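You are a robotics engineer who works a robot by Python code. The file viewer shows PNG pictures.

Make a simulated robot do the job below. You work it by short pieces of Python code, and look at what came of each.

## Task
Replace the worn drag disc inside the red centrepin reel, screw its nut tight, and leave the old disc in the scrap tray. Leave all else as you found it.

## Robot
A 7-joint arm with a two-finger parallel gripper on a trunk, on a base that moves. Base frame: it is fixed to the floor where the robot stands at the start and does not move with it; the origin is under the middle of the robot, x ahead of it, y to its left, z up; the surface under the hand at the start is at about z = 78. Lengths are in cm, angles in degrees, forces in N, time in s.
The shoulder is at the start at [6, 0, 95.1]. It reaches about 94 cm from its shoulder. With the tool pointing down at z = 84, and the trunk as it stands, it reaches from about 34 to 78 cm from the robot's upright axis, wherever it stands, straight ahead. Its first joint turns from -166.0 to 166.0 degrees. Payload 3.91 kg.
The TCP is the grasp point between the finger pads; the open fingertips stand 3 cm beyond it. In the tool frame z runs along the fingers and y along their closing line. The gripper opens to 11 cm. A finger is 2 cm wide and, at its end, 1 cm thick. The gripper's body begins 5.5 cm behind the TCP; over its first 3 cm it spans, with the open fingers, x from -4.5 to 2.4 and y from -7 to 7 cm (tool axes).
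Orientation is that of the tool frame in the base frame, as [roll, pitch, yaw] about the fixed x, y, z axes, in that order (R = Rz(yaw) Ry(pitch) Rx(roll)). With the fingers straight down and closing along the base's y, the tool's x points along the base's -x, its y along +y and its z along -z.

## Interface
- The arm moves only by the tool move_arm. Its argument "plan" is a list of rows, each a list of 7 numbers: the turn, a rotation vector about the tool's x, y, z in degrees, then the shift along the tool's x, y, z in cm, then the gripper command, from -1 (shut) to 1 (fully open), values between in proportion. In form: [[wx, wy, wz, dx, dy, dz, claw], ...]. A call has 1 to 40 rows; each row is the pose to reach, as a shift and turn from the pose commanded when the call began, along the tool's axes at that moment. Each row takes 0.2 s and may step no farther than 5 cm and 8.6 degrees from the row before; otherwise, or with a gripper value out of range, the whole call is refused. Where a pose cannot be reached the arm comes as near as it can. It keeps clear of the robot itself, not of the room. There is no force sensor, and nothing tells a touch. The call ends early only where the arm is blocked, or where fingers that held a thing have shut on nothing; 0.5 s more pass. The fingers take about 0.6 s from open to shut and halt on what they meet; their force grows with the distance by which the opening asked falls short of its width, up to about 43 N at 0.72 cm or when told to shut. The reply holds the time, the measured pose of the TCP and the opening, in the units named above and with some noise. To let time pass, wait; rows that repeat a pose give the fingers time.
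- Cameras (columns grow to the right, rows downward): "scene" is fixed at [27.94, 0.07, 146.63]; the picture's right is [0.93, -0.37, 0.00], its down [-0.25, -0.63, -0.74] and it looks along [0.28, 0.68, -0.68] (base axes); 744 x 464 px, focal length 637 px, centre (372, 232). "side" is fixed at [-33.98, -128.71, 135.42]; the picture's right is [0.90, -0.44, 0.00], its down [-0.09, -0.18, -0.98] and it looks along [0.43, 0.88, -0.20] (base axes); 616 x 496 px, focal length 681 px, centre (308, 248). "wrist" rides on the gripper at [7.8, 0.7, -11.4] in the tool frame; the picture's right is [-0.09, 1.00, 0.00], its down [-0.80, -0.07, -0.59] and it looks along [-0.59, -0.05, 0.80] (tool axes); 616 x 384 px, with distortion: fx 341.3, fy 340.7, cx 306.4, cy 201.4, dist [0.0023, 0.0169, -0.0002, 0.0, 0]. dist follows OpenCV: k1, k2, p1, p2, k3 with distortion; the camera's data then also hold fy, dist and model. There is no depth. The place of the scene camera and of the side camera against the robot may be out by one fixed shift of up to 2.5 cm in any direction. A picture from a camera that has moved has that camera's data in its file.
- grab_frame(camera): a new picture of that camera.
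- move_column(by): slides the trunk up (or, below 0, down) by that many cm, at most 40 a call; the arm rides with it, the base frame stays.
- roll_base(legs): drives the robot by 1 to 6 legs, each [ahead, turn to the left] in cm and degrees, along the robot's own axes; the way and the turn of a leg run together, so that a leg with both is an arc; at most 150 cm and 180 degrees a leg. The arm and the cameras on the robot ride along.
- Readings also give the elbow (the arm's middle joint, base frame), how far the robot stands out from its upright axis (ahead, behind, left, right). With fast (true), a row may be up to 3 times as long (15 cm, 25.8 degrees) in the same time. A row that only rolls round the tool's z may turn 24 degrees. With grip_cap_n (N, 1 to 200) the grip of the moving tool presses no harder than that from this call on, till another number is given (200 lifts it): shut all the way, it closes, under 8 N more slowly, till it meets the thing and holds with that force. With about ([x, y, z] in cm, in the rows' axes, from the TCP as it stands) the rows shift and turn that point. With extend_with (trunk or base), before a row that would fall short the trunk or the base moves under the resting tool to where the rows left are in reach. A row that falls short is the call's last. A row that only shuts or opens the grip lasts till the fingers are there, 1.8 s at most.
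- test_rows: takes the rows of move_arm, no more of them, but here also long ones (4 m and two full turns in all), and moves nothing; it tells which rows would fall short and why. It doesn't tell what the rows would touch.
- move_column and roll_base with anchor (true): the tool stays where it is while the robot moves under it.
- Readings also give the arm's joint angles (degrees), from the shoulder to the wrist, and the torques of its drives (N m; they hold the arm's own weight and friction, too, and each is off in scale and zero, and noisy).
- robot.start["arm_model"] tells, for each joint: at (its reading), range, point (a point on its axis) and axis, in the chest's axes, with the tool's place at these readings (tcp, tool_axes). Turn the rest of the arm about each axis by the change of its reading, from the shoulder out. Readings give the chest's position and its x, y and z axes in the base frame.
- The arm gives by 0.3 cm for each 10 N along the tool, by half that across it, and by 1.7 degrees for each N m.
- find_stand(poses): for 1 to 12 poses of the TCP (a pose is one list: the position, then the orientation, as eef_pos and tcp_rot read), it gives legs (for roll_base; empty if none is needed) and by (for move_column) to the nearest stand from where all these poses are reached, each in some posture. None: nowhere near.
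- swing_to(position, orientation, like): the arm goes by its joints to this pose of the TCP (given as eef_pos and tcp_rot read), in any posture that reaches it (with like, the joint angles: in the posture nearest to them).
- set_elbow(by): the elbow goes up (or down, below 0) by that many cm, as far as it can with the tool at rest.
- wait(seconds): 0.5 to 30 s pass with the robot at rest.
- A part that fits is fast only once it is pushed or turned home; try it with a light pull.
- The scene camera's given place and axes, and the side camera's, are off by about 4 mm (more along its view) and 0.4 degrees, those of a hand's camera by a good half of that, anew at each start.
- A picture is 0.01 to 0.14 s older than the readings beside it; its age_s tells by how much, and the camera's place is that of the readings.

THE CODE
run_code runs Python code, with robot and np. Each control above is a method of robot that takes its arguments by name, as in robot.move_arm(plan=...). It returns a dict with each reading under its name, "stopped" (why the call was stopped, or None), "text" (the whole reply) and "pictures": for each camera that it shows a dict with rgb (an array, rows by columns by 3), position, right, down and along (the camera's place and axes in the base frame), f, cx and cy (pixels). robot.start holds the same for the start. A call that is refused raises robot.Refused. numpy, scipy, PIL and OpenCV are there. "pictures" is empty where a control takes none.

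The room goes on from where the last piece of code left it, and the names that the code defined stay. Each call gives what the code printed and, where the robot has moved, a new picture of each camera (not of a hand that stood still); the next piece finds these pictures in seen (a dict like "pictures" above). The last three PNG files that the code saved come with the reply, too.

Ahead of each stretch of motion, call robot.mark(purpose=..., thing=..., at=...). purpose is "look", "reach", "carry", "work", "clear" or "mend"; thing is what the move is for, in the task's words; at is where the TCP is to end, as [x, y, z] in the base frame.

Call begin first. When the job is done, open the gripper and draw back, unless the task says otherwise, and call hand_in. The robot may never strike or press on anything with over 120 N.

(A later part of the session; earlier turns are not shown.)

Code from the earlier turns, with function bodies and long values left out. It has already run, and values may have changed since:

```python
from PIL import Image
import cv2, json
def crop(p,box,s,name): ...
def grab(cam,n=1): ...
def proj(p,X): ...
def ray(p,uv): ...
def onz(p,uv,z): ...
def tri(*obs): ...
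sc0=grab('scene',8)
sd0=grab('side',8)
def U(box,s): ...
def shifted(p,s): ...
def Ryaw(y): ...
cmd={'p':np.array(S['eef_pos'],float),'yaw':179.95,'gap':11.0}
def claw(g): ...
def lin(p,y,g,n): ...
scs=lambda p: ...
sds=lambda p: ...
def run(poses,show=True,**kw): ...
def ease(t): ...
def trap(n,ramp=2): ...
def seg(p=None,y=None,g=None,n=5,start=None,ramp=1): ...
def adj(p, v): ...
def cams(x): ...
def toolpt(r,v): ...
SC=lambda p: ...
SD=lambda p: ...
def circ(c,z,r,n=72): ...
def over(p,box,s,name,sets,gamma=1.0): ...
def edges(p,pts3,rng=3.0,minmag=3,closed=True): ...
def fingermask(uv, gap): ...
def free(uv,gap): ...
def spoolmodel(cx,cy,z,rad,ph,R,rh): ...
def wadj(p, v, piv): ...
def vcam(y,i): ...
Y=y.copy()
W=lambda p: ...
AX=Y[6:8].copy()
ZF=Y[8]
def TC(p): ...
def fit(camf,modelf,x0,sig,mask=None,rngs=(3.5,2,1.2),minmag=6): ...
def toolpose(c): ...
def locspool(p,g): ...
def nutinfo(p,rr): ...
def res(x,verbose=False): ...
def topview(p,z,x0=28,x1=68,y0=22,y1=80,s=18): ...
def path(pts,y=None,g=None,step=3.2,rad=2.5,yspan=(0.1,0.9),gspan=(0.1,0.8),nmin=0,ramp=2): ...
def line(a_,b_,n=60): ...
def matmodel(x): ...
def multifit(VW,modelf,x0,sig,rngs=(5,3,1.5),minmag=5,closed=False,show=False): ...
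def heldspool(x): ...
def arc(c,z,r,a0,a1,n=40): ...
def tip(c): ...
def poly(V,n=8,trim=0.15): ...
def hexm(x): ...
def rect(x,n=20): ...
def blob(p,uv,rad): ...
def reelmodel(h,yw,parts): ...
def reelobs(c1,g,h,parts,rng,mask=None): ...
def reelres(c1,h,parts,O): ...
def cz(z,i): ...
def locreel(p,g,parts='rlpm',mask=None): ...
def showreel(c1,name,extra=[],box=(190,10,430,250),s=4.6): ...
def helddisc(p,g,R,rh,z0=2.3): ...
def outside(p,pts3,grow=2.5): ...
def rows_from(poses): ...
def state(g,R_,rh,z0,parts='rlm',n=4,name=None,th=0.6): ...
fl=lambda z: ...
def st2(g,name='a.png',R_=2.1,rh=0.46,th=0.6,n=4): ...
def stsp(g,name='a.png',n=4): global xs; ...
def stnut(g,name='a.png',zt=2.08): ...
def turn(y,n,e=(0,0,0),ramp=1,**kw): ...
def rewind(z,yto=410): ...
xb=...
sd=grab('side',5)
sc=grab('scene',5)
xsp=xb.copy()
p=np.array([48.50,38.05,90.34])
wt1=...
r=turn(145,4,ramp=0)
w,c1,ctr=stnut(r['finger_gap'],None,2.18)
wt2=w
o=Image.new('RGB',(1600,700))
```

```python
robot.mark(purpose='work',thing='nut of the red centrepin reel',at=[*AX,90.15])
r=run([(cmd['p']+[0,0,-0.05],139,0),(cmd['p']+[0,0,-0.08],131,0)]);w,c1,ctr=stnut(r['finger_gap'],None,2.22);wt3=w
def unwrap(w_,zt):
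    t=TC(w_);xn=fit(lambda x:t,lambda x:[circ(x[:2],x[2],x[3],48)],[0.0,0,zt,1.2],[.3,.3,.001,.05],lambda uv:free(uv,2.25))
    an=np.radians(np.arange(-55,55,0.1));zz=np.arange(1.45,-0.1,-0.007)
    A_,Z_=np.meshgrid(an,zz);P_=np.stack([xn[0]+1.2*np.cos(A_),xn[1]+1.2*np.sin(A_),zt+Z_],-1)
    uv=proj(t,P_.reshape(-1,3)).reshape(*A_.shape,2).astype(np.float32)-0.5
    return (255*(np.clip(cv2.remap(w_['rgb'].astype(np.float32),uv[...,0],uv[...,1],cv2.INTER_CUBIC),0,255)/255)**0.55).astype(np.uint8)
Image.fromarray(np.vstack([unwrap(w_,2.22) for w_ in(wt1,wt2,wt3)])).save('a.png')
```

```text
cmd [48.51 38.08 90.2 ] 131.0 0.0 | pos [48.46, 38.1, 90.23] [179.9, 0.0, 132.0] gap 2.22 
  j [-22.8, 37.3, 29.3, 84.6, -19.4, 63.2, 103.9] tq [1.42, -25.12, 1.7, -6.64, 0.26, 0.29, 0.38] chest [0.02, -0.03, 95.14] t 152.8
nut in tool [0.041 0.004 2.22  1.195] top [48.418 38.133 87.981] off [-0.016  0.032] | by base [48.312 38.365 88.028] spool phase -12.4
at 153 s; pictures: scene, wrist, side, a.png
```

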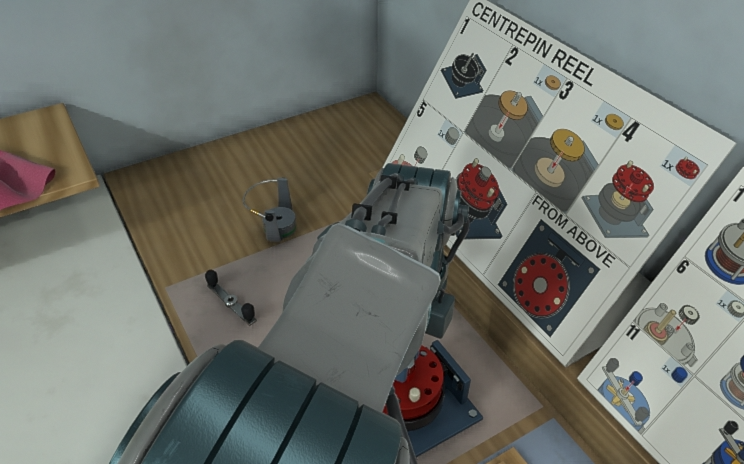

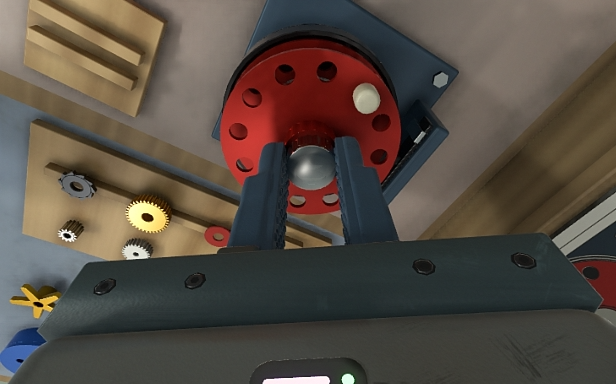

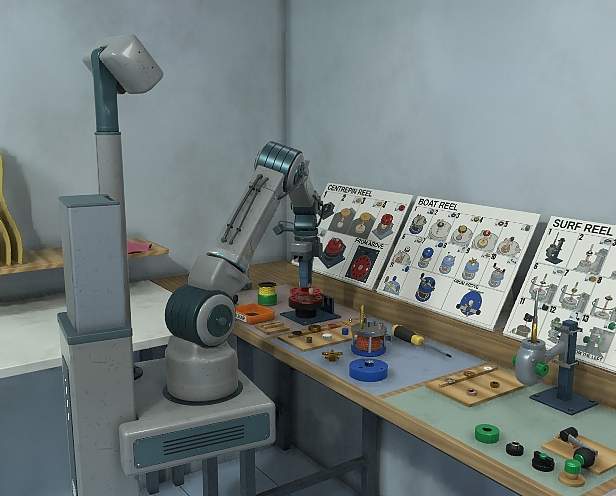

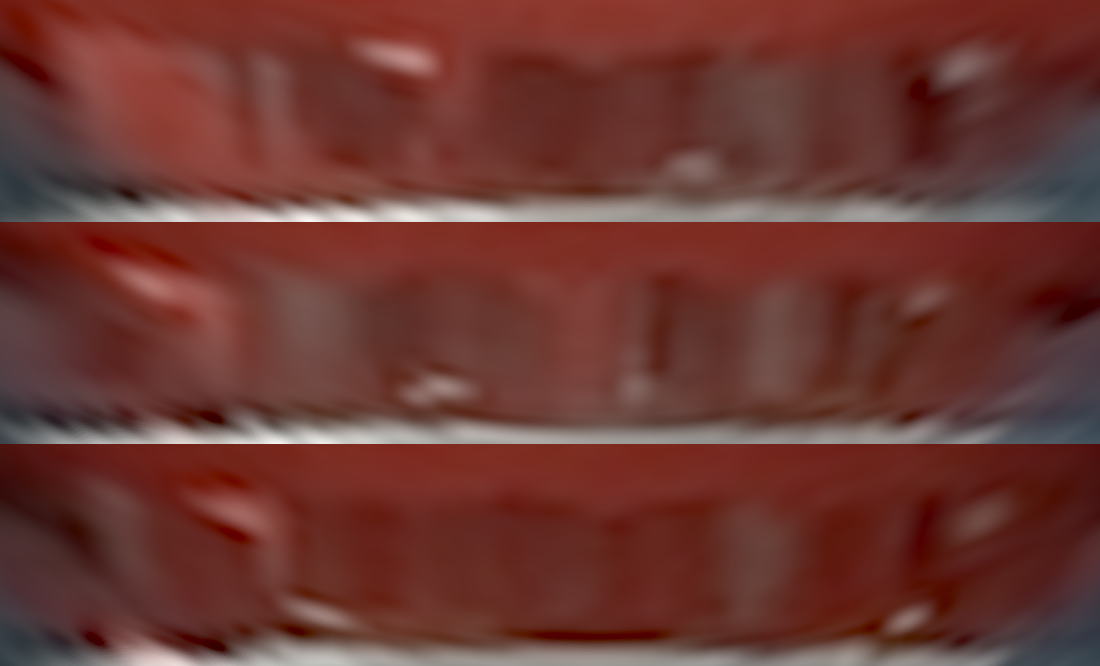

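```python
robot.mark(purpose='clear',thing='red centrepin reel',at=[34,37,104])
r=run([(cmd['p'],131,3.4)]);wrel=grab('wrist',4)
ps=path([[*cmd['p'][:2],99],[34,37,104]],131,11,rad=4,gspan=(0.35,0.85),step=3.8)
r=run(ps);wf=grab('wrist',6);scf=grab('scene',8);sdf=grab('side',8)
c0=W(wrel);piv=toolpose(c0)[0]
x=fit(lambda x:wadj(c0,x[:6],piv),lambda x:spoolmodel(*xsp[:3],Y[9],x[6],Y[11],Y[12]),np.r_[np.zeros(6),xsp[3]],[.2,.2,.2,.1,.1,.1,2],lambda uv:free(uv,3.4));c1=wadj(c0,x[:6],piv)
print('nut z,r',fit(lambda x:c1,lambda x:[circ(AX,x[0],x[1],48)],[87.9,1.2],[1,0.05],lambda uv:free(uv,3.4)))
def pair(a_,b_,box,s,name):
    ims=[Image.fromarray(q['rgb'].astype(np.uint8)).crop(box).resize((int((box[2]-box[0])*s),int((box[3]-box[1])*s)),Image.LANCZOS) for q in(a_,b_)]
    o=Image.new('RGB',(ims[0].width*2,ims[0].height));o.paste(ims[0],(0,0));o.paste(ims[1],(ims[0].width,0));o.save(name)
pair(sc0,scf,(350,325,460,440),7,'a.png');pair(sd0,sdf,(275,270,345,330),11,'b.png')
df=np.abs(sdf['rgb']*sd0['rgb'][300:,330:].mean()/sdf['rgb'][300:,330:].mean()-sd0['rgb']);Image.fromarray(np.clip(df*4,0,255).astype(np.uint8)).resize((1232,992)).save('c.png')
```

```text
cmd [48.51 38.08 90.2 ] 131.0 3.4 | pos [48.39, 38.1, 90.21] [180.0, 0.0, 131.1] gap 3.44 
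  j [-22.8, 37.2, 29.1, 84.7, -19.2, 63.0, 104.6] tq [-0.2, -22.11, 2.03, -6.19, -0.04, -0.02, -0.02] chest [0.03, -0.01, 95.16] t 154.2
cmd [ 34.  37. 104.] 131.0 11.0 | pos [33.73, 37.02, 103.88] [179.7, 0.2, 131.1] gap 11.0 
  j [-23.9, 14.4, 35.5, 95.5, -9.0, 72.8, 110.1] tq [0.12, -14.09, 0.99, -7.19, 0.11, 0.07, -0.03] chest [0.03, -0.01, 95.12] t 156.6
nut z,r [87.927  1.199]
at 157 s; pictures: scene, wrist, side, a.png, b.png, c.png
```

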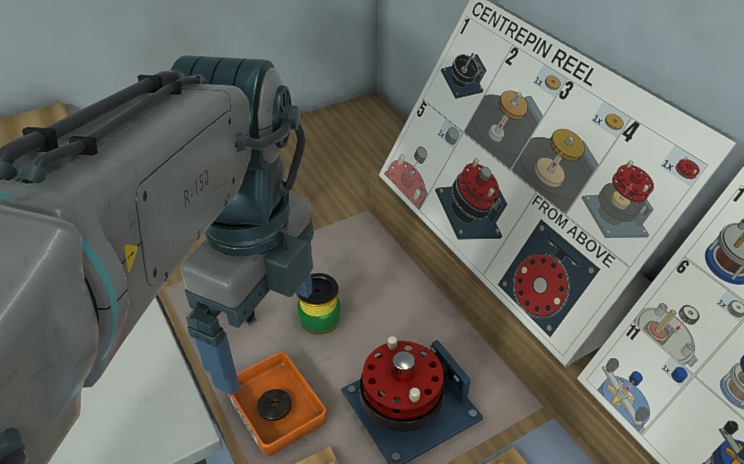

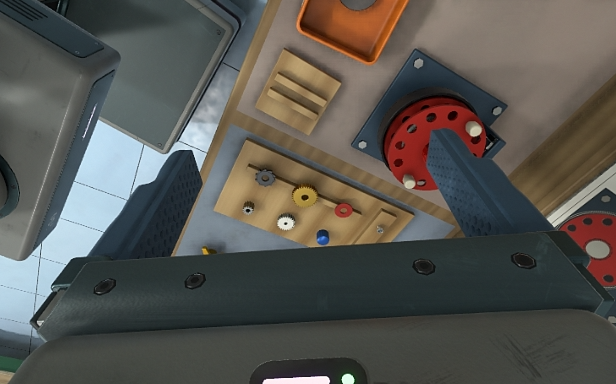

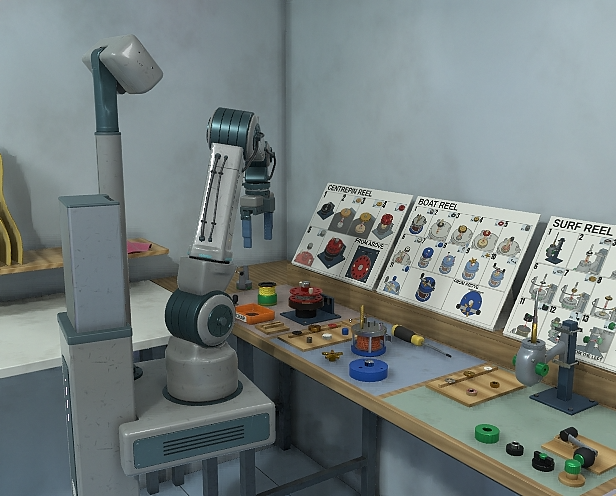

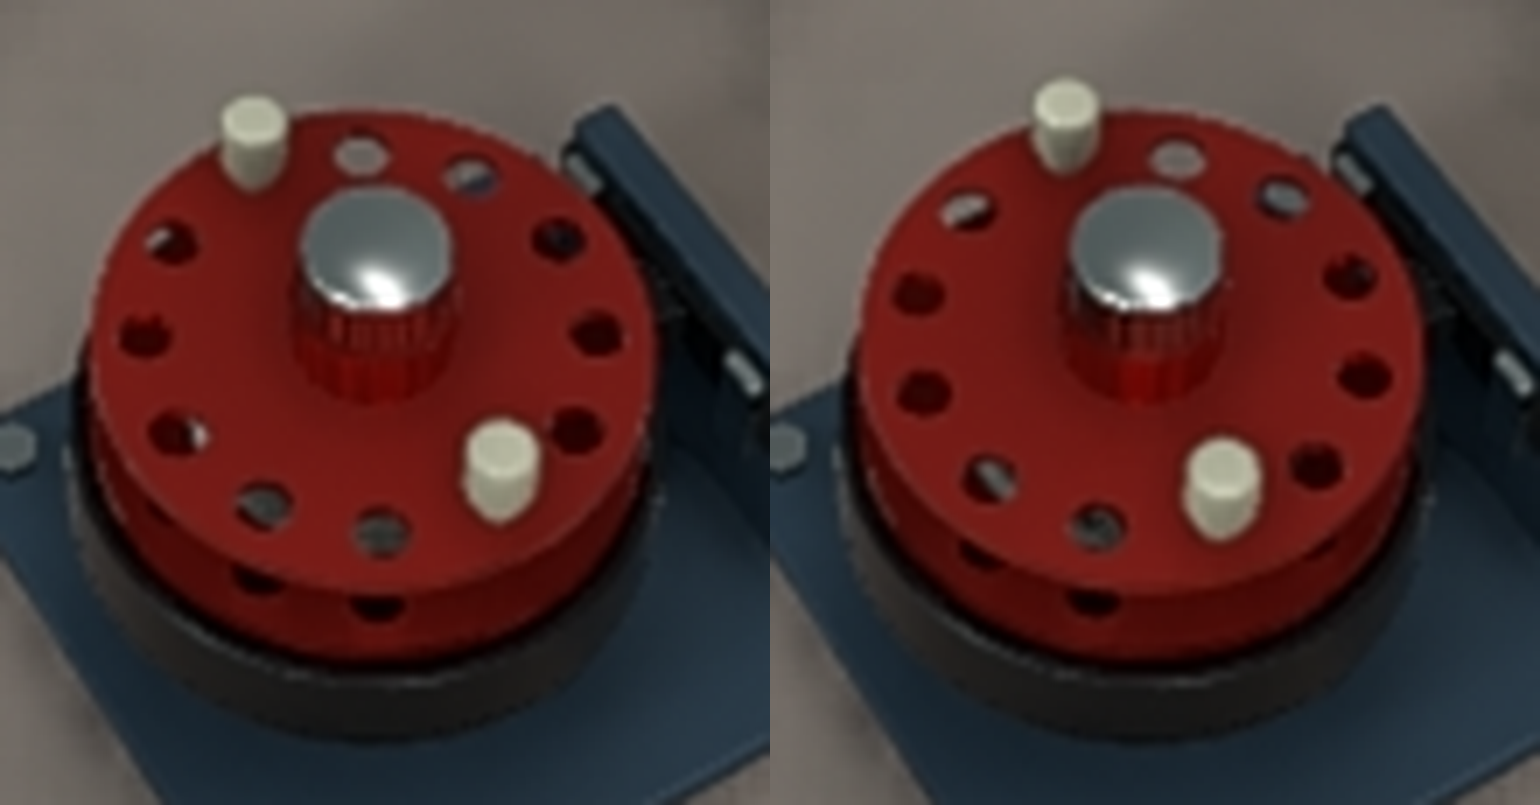

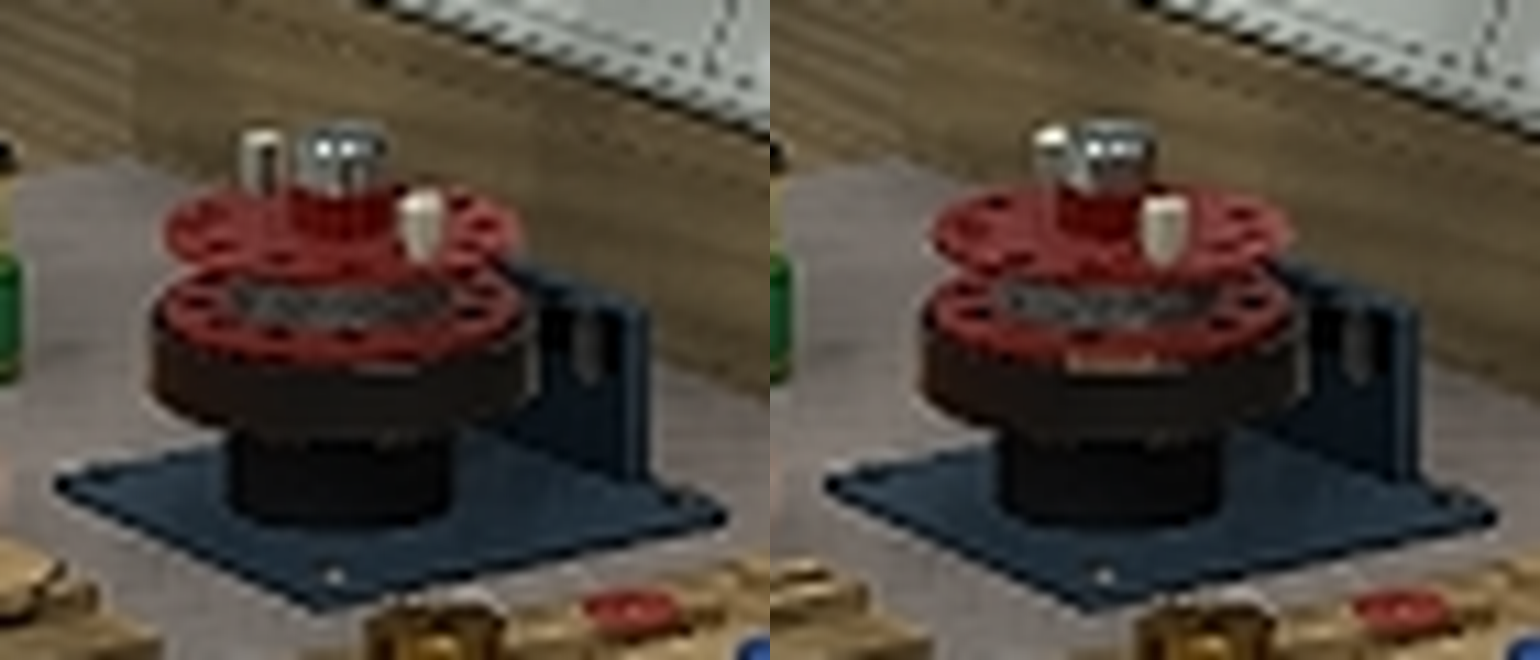

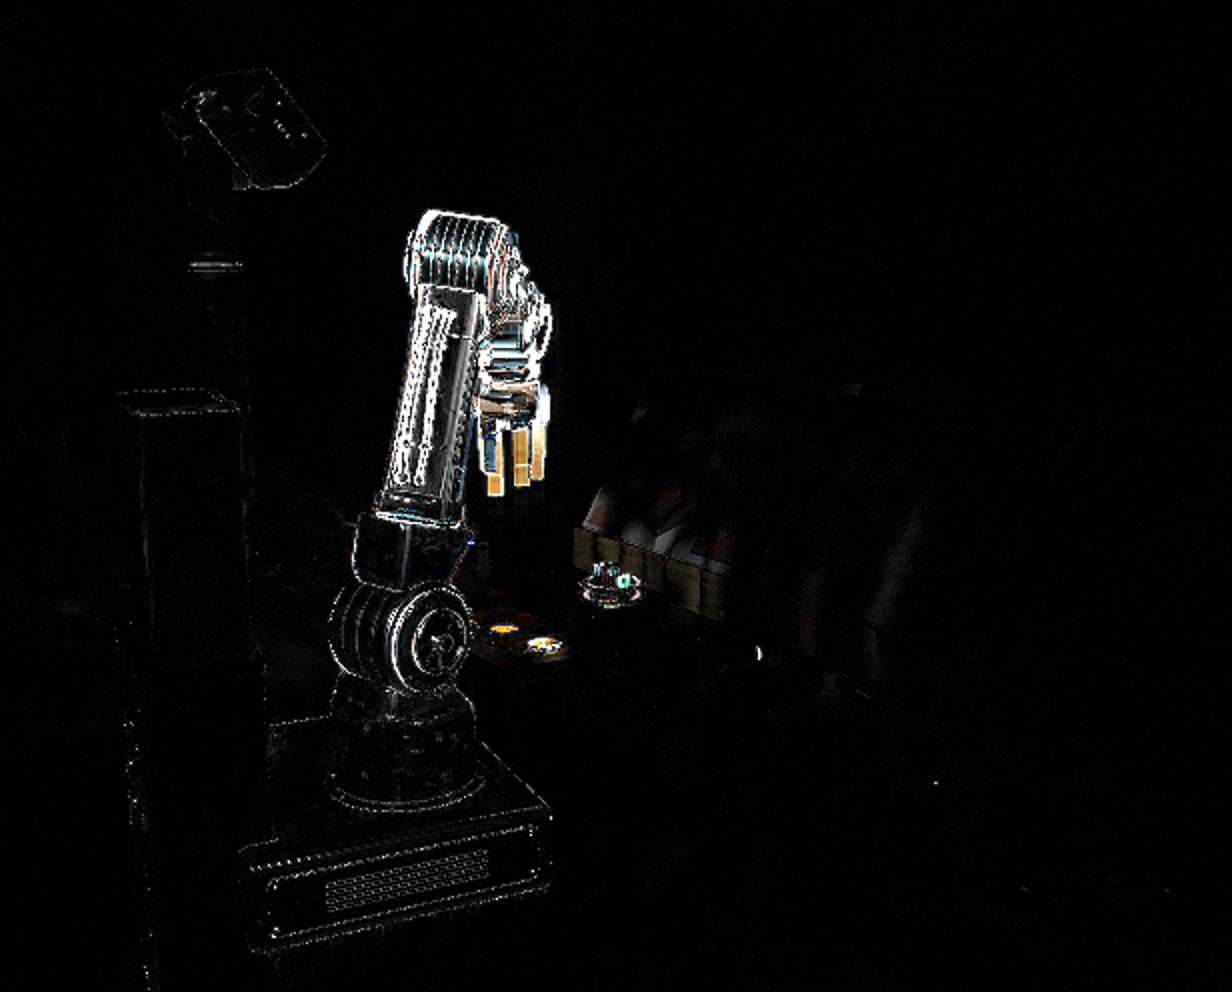

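```python
for s_ in (sc0,scf):
    print(multifit([(SC(s_),None)],lambda x:[arc(AX,x[0],x[1],0,350,48)],[87.85,1.15],[.5,.1],rngs=(1.5,1.0)))
pair(sd0,sdf,(335,295,405,385),10,'a.png')
```

```text
[87.911  1.229]
[87.913  1.232]
at 157 s; pictures: a.png
```

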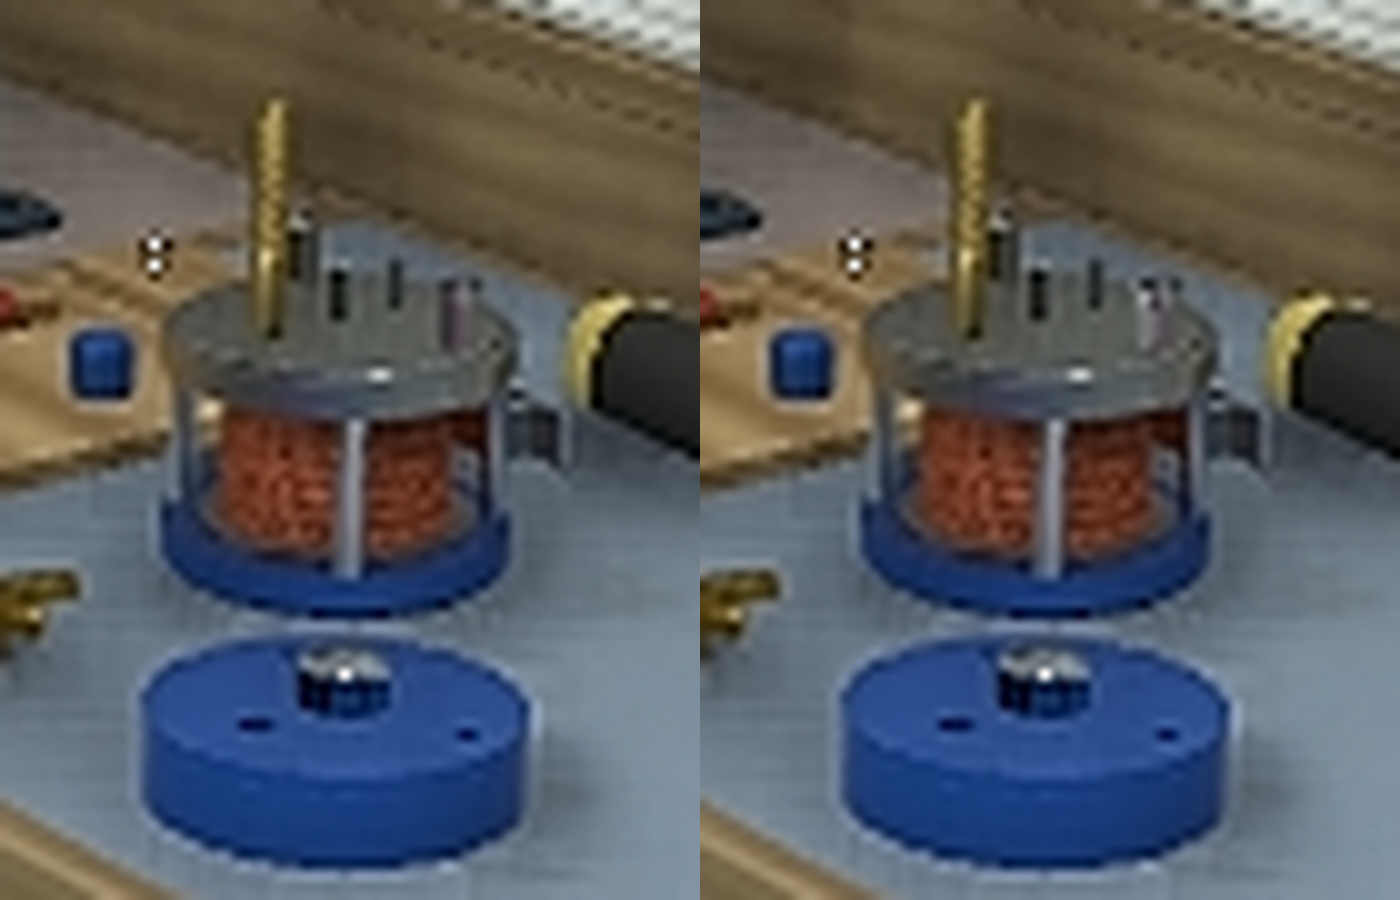

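Request:
hand_in()

```text
Handed in.
```

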